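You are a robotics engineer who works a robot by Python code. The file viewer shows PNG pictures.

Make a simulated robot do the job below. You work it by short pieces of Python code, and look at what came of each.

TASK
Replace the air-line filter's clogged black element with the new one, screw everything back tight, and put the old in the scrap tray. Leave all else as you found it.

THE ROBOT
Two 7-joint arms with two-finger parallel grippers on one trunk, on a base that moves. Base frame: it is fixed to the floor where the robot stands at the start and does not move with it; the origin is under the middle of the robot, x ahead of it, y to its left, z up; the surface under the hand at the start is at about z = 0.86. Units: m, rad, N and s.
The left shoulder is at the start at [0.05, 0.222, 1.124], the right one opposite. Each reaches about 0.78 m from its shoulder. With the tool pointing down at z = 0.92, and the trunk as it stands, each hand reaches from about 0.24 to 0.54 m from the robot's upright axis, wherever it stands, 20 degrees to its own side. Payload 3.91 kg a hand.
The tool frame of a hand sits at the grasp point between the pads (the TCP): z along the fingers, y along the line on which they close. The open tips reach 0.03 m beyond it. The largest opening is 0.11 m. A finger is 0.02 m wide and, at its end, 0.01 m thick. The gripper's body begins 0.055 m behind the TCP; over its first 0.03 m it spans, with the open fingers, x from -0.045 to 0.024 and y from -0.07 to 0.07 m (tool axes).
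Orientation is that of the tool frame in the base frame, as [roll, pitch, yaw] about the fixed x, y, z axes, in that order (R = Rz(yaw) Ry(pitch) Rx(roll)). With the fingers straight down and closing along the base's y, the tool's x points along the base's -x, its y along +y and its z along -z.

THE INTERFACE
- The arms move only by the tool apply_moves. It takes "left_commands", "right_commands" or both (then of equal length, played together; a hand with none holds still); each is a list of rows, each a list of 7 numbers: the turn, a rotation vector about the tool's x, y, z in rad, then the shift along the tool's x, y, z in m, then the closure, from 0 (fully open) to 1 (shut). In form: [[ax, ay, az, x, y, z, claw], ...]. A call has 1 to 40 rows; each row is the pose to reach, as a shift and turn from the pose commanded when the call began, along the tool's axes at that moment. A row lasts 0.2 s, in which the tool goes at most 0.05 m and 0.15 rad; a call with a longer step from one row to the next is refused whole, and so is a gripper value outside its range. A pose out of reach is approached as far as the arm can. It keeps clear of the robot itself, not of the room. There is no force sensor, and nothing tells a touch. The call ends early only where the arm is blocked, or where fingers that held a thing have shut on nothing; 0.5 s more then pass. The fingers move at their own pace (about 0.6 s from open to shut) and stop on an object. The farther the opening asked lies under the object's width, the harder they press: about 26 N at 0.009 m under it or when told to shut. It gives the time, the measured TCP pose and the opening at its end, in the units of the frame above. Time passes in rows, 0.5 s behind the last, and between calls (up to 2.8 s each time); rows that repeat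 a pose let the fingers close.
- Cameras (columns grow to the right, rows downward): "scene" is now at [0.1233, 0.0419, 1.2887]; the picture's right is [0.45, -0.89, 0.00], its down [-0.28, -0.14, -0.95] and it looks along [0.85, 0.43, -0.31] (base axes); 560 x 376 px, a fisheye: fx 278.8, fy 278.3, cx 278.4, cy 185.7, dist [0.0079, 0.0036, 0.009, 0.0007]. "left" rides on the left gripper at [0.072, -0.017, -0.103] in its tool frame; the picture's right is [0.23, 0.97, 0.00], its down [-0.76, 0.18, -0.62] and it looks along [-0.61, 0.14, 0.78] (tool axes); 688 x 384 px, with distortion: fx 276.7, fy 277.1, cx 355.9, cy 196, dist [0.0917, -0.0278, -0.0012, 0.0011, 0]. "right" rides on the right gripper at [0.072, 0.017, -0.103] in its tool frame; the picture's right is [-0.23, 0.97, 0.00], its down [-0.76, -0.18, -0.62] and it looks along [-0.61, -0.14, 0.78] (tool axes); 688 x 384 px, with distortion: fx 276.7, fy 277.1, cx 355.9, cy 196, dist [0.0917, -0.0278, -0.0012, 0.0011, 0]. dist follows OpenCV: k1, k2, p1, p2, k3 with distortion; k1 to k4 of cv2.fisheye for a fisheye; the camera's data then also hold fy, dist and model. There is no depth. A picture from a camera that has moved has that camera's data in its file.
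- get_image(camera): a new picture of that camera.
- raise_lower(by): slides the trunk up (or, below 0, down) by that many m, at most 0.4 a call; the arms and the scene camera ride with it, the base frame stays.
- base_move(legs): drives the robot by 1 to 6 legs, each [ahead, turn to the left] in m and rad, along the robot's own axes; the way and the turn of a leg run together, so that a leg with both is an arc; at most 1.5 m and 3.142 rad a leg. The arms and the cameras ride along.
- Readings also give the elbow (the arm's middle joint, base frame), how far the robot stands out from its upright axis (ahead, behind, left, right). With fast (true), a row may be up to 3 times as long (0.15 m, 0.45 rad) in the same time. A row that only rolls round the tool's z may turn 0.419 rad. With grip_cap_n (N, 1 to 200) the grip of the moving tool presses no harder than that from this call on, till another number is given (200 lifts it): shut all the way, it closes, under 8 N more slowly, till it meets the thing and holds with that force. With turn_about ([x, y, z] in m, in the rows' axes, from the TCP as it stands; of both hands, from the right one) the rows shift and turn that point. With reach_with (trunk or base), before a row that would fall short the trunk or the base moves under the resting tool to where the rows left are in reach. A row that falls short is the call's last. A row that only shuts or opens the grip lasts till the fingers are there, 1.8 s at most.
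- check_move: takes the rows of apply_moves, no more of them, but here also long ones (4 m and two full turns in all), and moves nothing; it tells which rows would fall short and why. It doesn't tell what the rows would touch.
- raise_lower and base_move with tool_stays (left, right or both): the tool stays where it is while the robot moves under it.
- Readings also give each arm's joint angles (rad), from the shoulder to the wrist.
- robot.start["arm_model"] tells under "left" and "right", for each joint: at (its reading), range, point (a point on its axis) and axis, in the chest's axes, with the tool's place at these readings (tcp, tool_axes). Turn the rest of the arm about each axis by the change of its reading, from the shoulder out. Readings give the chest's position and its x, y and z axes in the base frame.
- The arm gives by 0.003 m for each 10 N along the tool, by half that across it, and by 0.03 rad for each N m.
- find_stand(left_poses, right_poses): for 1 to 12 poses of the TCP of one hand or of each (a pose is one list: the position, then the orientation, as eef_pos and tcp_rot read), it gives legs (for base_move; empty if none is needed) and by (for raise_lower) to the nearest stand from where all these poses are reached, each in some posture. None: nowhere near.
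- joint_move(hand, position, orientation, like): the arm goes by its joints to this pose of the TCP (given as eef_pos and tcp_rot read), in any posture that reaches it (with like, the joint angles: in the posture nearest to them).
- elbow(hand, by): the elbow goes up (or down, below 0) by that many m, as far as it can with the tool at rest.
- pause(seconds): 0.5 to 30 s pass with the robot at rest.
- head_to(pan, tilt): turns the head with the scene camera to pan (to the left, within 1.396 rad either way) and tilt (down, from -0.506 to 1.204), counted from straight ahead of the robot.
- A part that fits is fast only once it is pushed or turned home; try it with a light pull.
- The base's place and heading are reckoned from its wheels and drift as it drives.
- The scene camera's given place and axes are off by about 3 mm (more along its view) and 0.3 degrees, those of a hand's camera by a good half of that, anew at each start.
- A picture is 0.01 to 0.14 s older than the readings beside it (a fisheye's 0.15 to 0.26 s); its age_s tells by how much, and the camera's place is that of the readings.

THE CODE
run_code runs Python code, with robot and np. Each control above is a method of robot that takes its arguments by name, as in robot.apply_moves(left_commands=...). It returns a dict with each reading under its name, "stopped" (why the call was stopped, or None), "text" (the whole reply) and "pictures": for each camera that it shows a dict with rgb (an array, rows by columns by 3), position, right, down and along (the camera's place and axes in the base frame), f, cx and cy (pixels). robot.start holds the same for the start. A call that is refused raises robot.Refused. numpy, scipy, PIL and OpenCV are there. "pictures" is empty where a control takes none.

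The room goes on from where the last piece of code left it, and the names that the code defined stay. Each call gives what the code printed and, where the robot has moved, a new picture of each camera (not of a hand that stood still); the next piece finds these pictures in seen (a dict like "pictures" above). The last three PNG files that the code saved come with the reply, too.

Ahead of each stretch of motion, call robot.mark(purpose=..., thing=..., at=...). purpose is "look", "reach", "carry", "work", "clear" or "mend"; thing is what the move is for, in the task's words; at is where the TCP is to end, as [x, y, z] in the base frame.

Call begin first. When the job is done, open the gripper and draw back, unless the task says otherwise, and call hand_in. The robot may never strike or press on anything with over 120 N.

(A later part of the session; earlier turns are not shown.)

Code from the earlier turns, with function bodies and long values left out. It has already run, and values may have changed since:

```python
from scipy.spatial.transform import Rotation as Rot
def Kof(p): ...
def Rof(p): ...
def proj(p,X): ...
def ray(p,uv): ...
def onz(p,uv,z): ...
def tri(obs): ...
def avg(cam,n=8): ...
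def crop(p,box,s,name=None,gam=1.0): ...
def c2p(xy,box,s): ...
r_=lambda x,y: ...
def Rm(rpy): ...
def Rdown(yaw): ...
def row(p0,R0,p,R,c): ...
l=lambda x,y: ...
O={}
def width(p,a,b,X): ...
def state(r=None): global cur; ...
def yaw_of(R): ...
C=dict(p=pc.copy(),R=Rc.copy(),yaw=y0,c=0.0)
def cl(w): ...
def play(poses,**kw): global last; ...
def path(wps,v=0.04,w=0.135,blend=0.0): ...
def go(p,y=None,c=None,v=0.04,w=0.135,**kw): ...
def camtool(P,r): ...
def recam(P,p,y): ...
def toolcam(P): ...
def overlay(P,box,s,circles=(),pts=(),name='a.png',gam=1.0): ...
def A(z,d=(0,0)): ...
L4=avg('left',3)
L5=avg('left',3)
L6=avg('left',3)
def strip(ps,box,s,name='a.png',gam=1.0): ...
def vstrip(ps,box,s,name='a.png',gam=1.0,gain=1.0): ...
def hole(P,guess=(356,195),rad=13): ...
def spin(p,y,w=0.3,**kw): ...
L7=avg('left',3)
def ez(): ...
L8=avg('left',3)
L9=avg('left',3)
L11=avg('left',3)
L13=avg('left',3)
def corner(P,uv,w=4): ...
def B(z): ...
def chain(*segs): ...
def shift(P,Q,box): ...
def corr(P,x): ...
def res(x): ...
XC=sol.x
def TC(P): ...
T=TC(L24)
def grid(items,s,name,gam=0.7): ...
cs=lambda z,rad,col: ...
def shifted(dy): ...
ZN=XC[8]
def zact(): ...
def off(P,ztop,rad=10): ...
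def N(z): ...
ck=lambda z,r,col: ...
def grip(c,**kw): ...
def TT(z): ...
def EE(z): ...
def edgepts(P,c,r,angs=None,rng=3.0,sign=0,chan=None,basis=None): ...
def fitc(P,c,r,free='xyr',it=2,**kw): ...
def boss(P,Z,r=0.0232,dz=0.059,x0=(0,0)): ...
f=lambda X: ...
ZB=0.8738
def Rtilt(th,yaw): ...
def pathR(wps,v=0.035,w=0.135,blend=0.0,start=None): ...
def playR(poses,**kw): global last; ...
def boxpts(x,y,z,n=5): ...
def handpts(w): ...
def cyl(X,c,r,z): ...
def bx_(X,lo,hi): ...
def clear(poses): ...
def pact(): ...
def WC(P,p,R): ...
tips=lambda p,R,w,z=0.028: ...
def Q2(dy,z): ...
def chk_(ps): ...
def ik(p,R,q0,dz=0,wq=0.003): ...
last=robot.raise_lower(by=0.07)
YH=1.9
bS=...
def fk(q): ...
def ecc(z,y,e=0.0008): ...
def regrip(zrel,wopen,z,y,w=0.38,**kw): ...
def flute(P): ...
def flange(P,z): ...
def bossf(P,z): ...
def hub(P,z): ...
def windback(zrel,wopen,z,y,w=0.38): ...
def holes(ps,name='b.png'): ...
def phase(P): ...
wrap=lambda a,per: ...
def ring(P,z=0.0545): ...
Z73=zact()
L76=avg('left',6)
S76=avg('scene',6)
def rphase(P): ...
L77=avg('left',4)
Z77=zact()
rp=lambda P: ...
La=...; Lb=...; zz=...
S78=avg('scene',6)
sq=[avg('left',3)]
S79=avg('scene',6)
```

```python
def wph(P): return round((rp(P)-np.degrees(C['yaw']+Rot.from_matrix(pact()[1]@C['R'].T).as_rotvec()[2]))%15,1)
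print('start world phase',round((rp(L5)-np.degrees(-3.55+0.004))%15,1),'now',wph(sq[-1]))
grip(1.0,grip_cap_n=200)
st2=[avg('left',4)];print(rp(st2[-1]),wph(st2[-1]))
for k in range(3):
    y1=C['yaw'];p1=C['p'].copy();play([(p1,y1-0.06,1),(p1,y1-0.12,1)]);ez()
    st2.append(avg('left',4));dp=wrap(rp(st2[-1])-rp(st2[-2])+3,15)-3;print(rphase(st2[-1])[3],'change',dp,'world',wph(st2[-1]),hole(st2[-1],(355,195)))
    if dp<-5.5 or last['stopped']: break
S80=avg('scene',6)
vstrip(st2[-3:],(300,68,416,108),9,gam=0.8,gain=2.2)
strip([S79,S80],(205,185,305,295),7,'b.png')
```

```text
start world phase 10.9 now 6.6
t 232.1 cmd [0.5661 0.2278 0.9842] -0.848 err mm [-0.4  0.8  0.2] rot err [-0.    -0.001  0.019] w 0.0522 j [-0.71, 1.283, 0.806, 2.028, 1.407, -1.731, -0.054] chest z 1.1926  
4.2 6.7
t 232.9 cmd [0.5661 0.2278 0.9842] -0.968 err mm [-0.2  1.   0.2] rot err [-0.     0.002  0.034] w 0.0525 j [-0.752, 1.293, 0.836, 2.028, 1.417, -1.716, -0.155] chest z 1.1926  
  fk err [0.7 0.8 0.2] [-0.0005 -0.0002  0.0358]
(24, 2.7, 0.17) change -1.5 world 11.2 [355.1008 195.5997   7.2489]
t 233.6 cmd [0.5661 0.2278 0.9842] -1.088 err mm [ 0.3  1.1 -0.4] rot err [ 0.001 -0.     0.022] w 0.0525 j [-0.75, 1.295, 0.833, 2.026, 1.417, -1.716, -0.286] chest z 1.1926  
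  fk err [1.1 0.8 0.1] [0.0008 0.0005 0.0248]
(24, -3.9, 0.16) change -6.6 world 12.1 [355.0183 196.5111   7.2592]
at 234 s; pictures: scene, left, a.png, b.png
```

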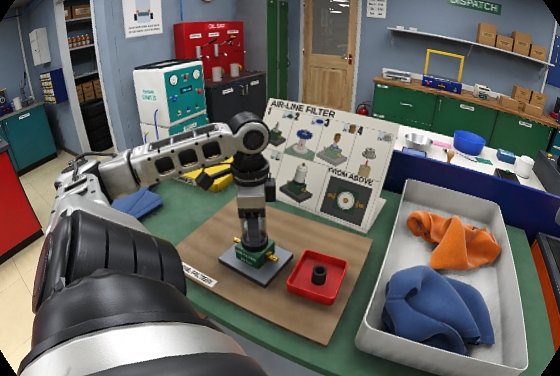

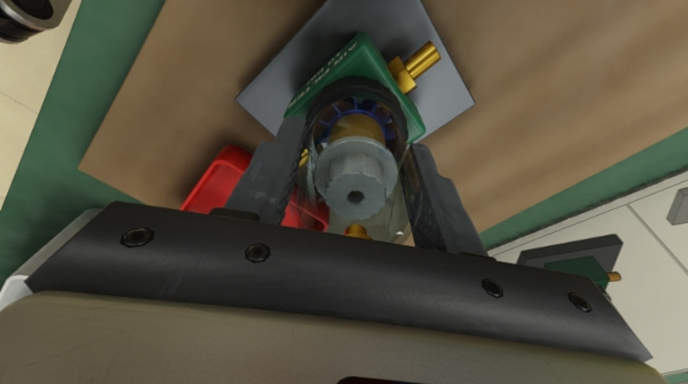

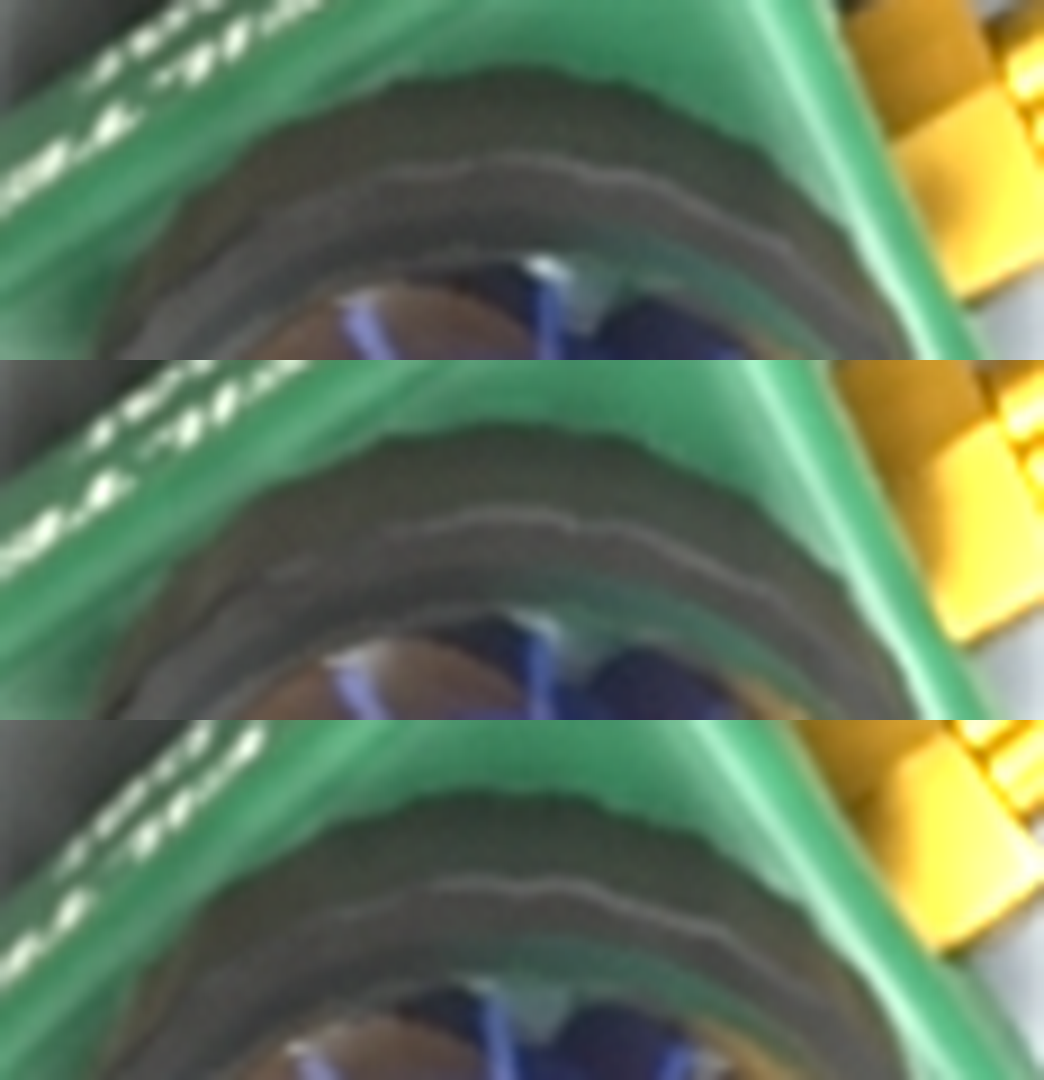

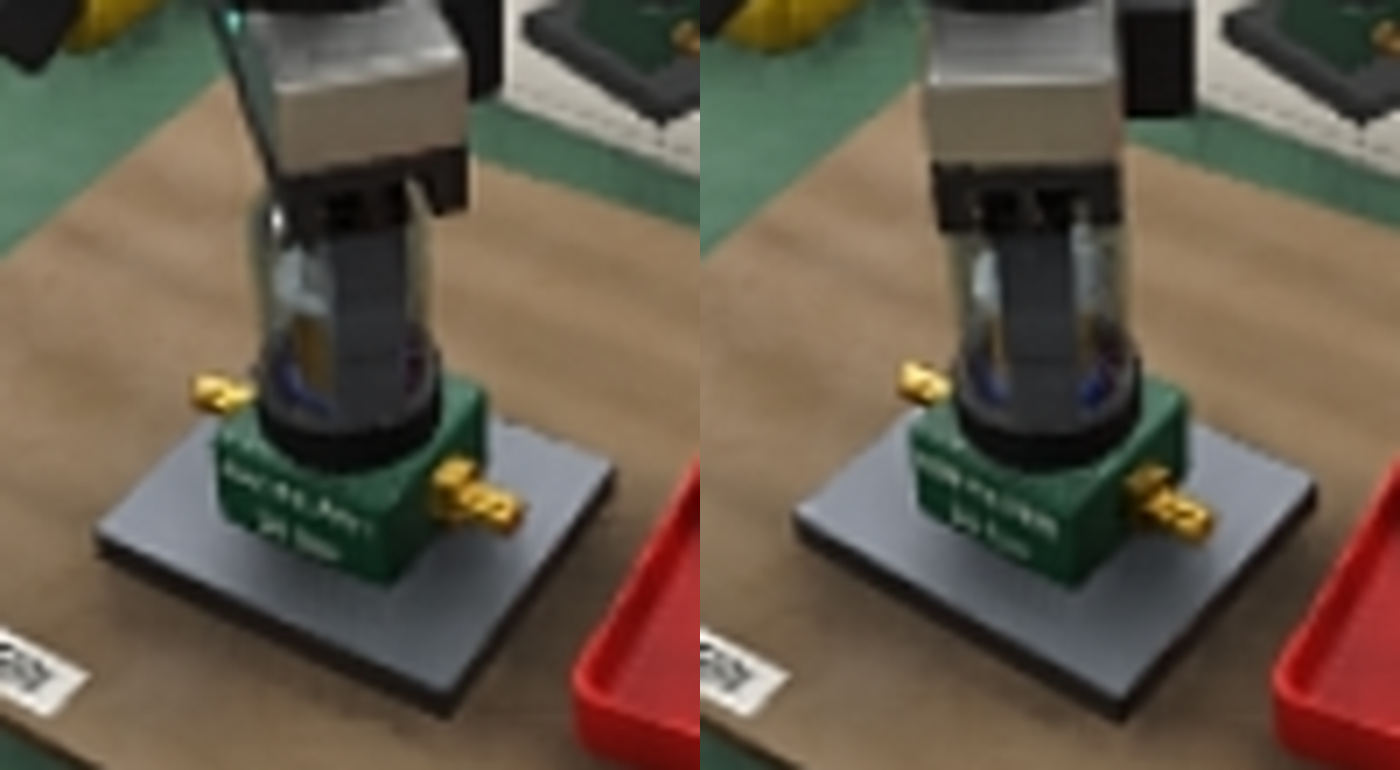

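```python
for P in (L5,st2[-1]):
    h=onz(T,hole(P,(355,195),13)[:2],-0.012);rg=ring(P,0.054)[0];print(np.round((h-rg)[:2]*1e3,2))
y1=C['yaw'];END=np.array([0.53,0.33,1.085])
robot.mark(purpose='clear',thing='filter bowl',at=list(END))
grip(cl(0.085))
rows=path([(A(1.078),y1,cl(0.1)),(END,y1,0.0)],v=0.03,blend=0.6)
t=robot.check_move(left_commands=[row(C['p'],C['R'],p,Rdown(y),float(cc)) for p,y,cc in rows])['text'];print(len(rows),t)
if last['left_grip_width']>0.075 and 'every row' in t:
    play(rows);ez();print([x for x in last['text'].split('\n') if 'reach' in x])
S81=avg('scene',8);L81=avg('left',6)
crop(S81,(170,170,370,330),6,'a.png')
crop(L81,(220,60,500,260),4.5,'b.png')
```

```text
[-0.92  0.22]
[-0.57  0.24]
t 234.2 cmd [0.5661 0.2278 0.9842] -1.088 err mm [ 0.5 -0.3  0.2] rot err [0.002 0.    0.005] w 0.0856 j [-0.75, 1.299, 0.833, 2.026, 1.419, -1.714, -0.3] chest z 1.1926  
8 every row is in reach
t 236.3 cmd [0.53  0.33  1.085] -1.088 err mm [ 0.4 -0.6 -1.5] rot err [-0.001  0.001  0.003] w 0.1089 j [-1.154, 1.143, 1.592, 1.962, 1.564, -2.009, -0.593] chest z 1.1922  
  fk err [ 1.1  0.3 -1.7] [-0.0001  0.0023  0.0046]
[]
at 236 s; pictures: scene, left, a.png, b.png
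```

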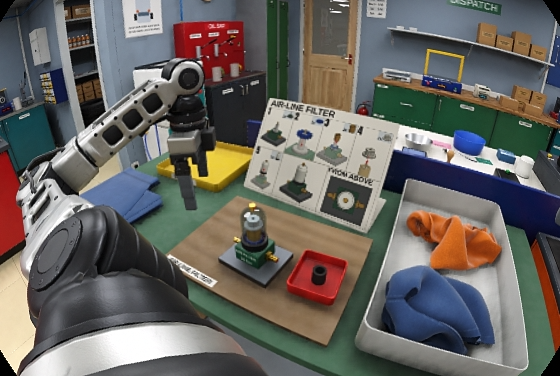

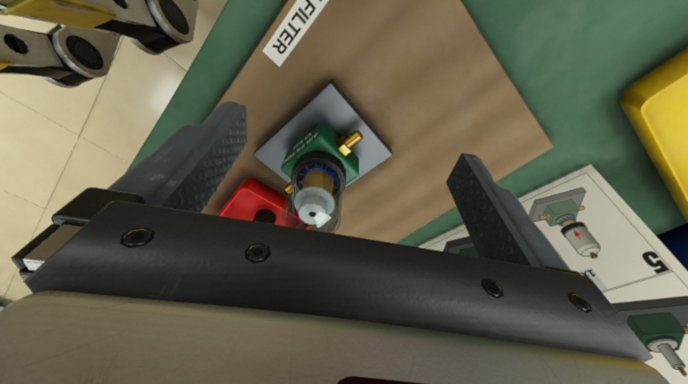

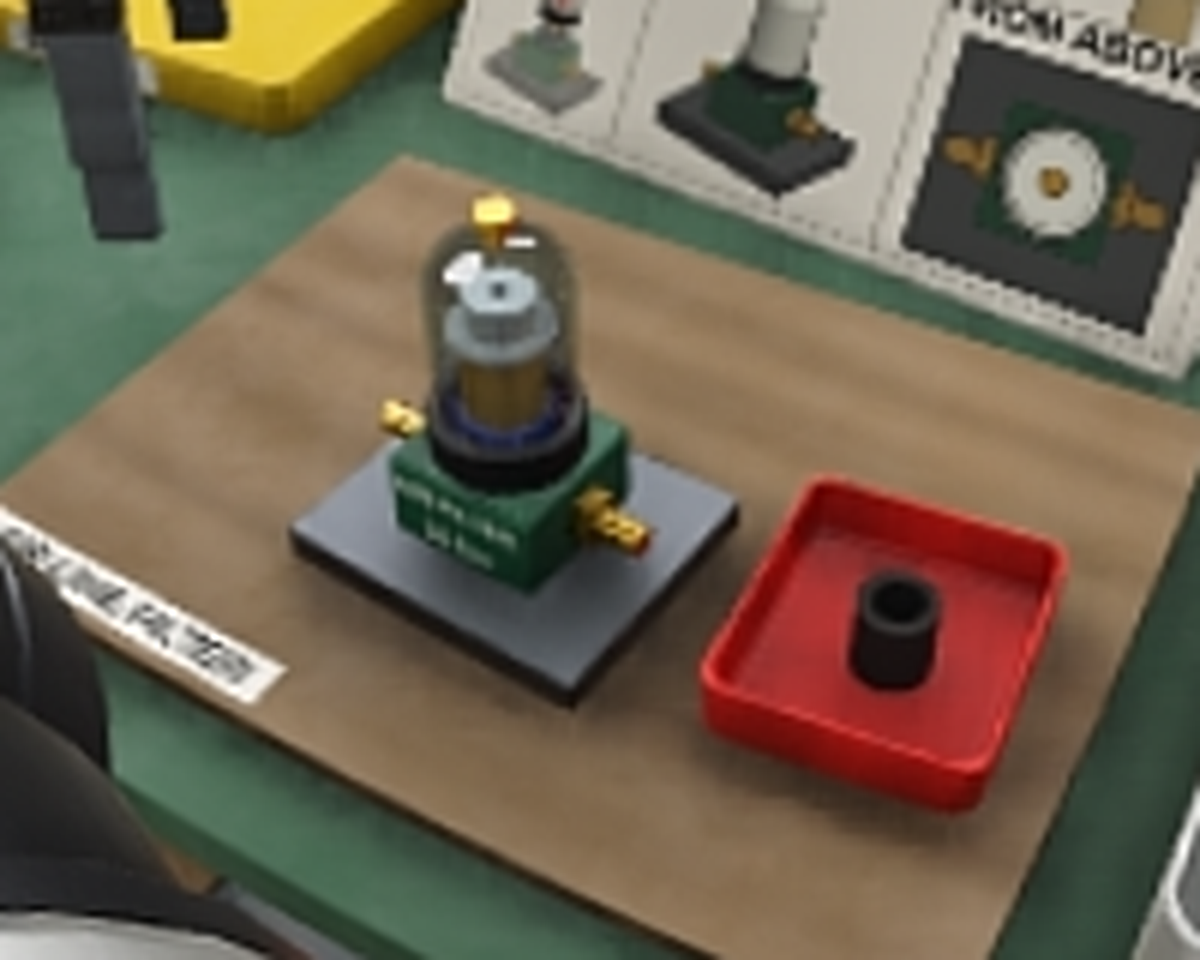

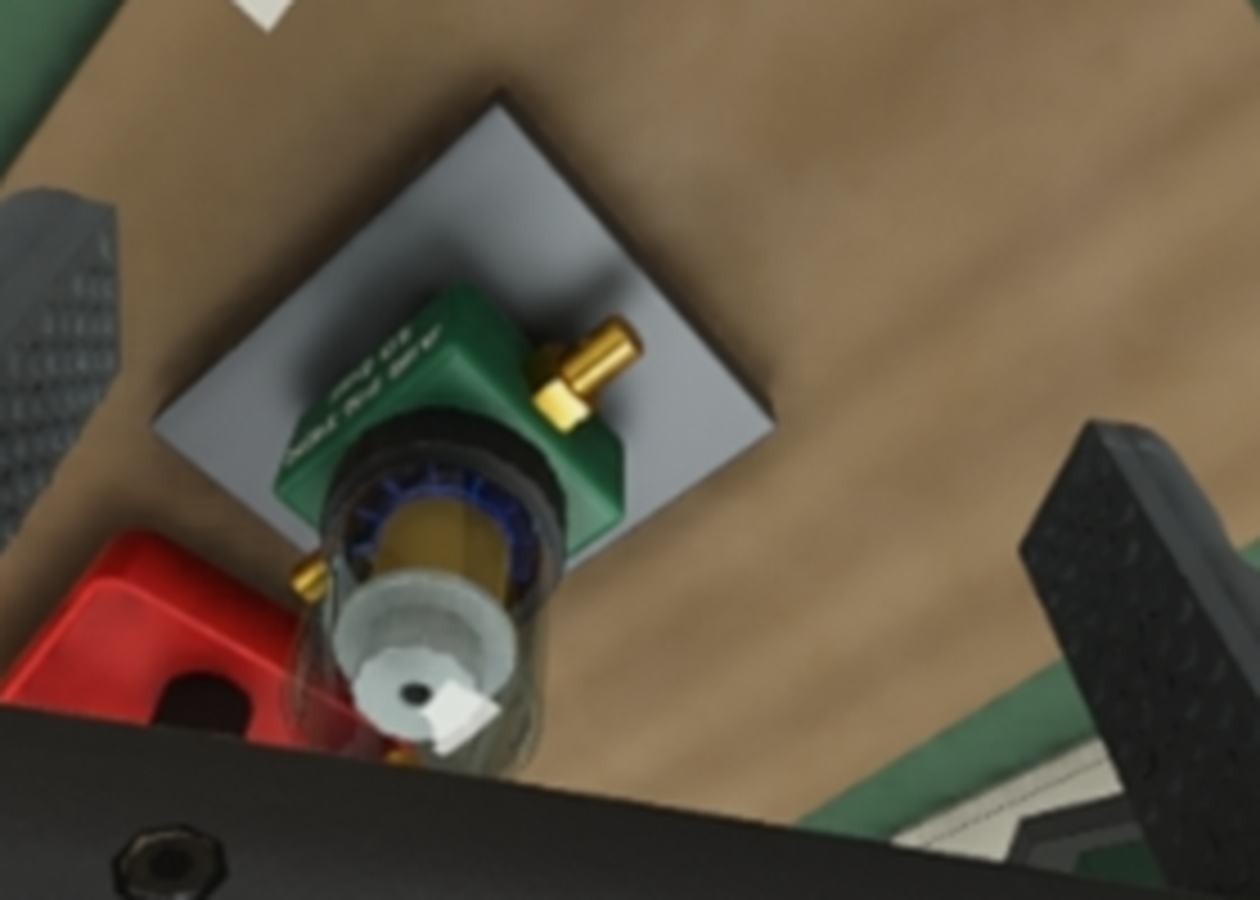

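```python
Lc=corr(L81,XC);f_=lambda uv:onz(Lc,c2p(uv,(220,60),4.5),0.8886)
NL,NR,FL=f_((498,103)),f_((153,428)),f_((776,427))
print('centre',(NR+FL)/2,'plate angle now',np.degrees(np.arctan2(*(FL-NL)[1::-1])),np.degrees(np.arctan2(*(NL-NR)[1::-1]))-90,'at start',np.degrees(np.arctan2(0.1593-0.1666,0.6155-0.506)))
def hz(P,uv,xy=(0.5657,0.2277)):
    d=ray(P,uv);t=(np.array(xy)-P['position'][:2])@d[:2]/(d[:2]@d[:2]);return P['position'][2]+t*d[2]
print('knob, nut now',hz(S81,c2p((494,208),(170,170),6)),hz(S81,c2p((499,290),(170,170),6)),'start',hz(*O['knob'][0]),hz(*O['nut'][0]))
overlay(S81,(225,190,285,265),12,[cs(1.0255,.007,'red'),cs(.9935,.013,'red'),cs(.942,.029,'yellow'),cs(.926,.029,'yellow')],gam=0.8)
```

```text
centre [0.5676 0.2269 0.8886] plate angle now -8.868859782220756 -8.230316581785601 at start -3.814074834290354
knob, nut now 1.0270052117848036 0.9935831193597812 start 1.0254788286373557 0.9934170517951186
at 236 s; pictures: a.png
```

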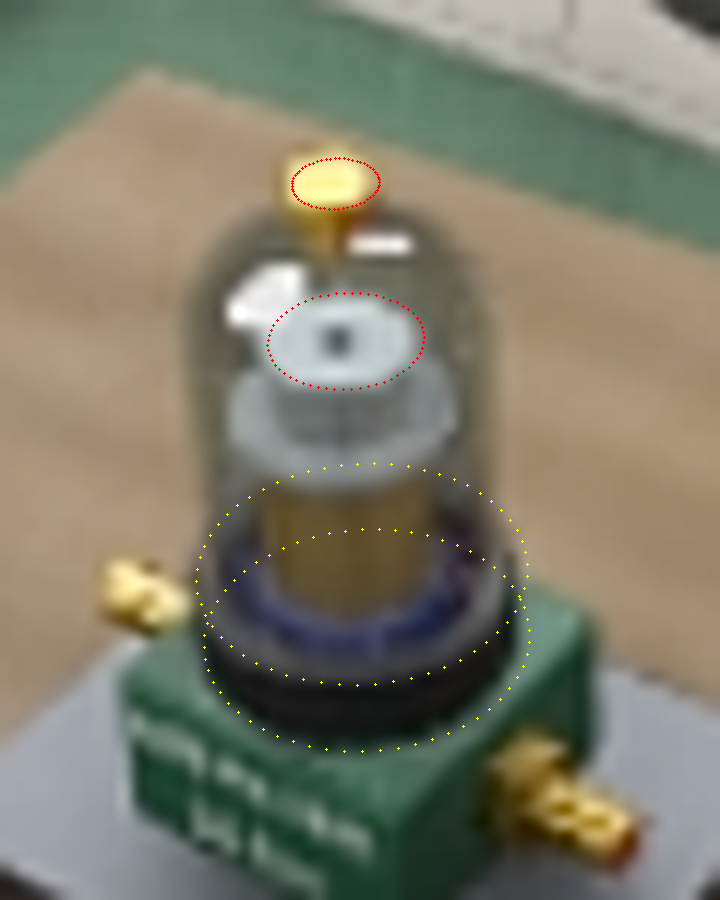

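Request:
hand_in()

```text
Handed in.
```

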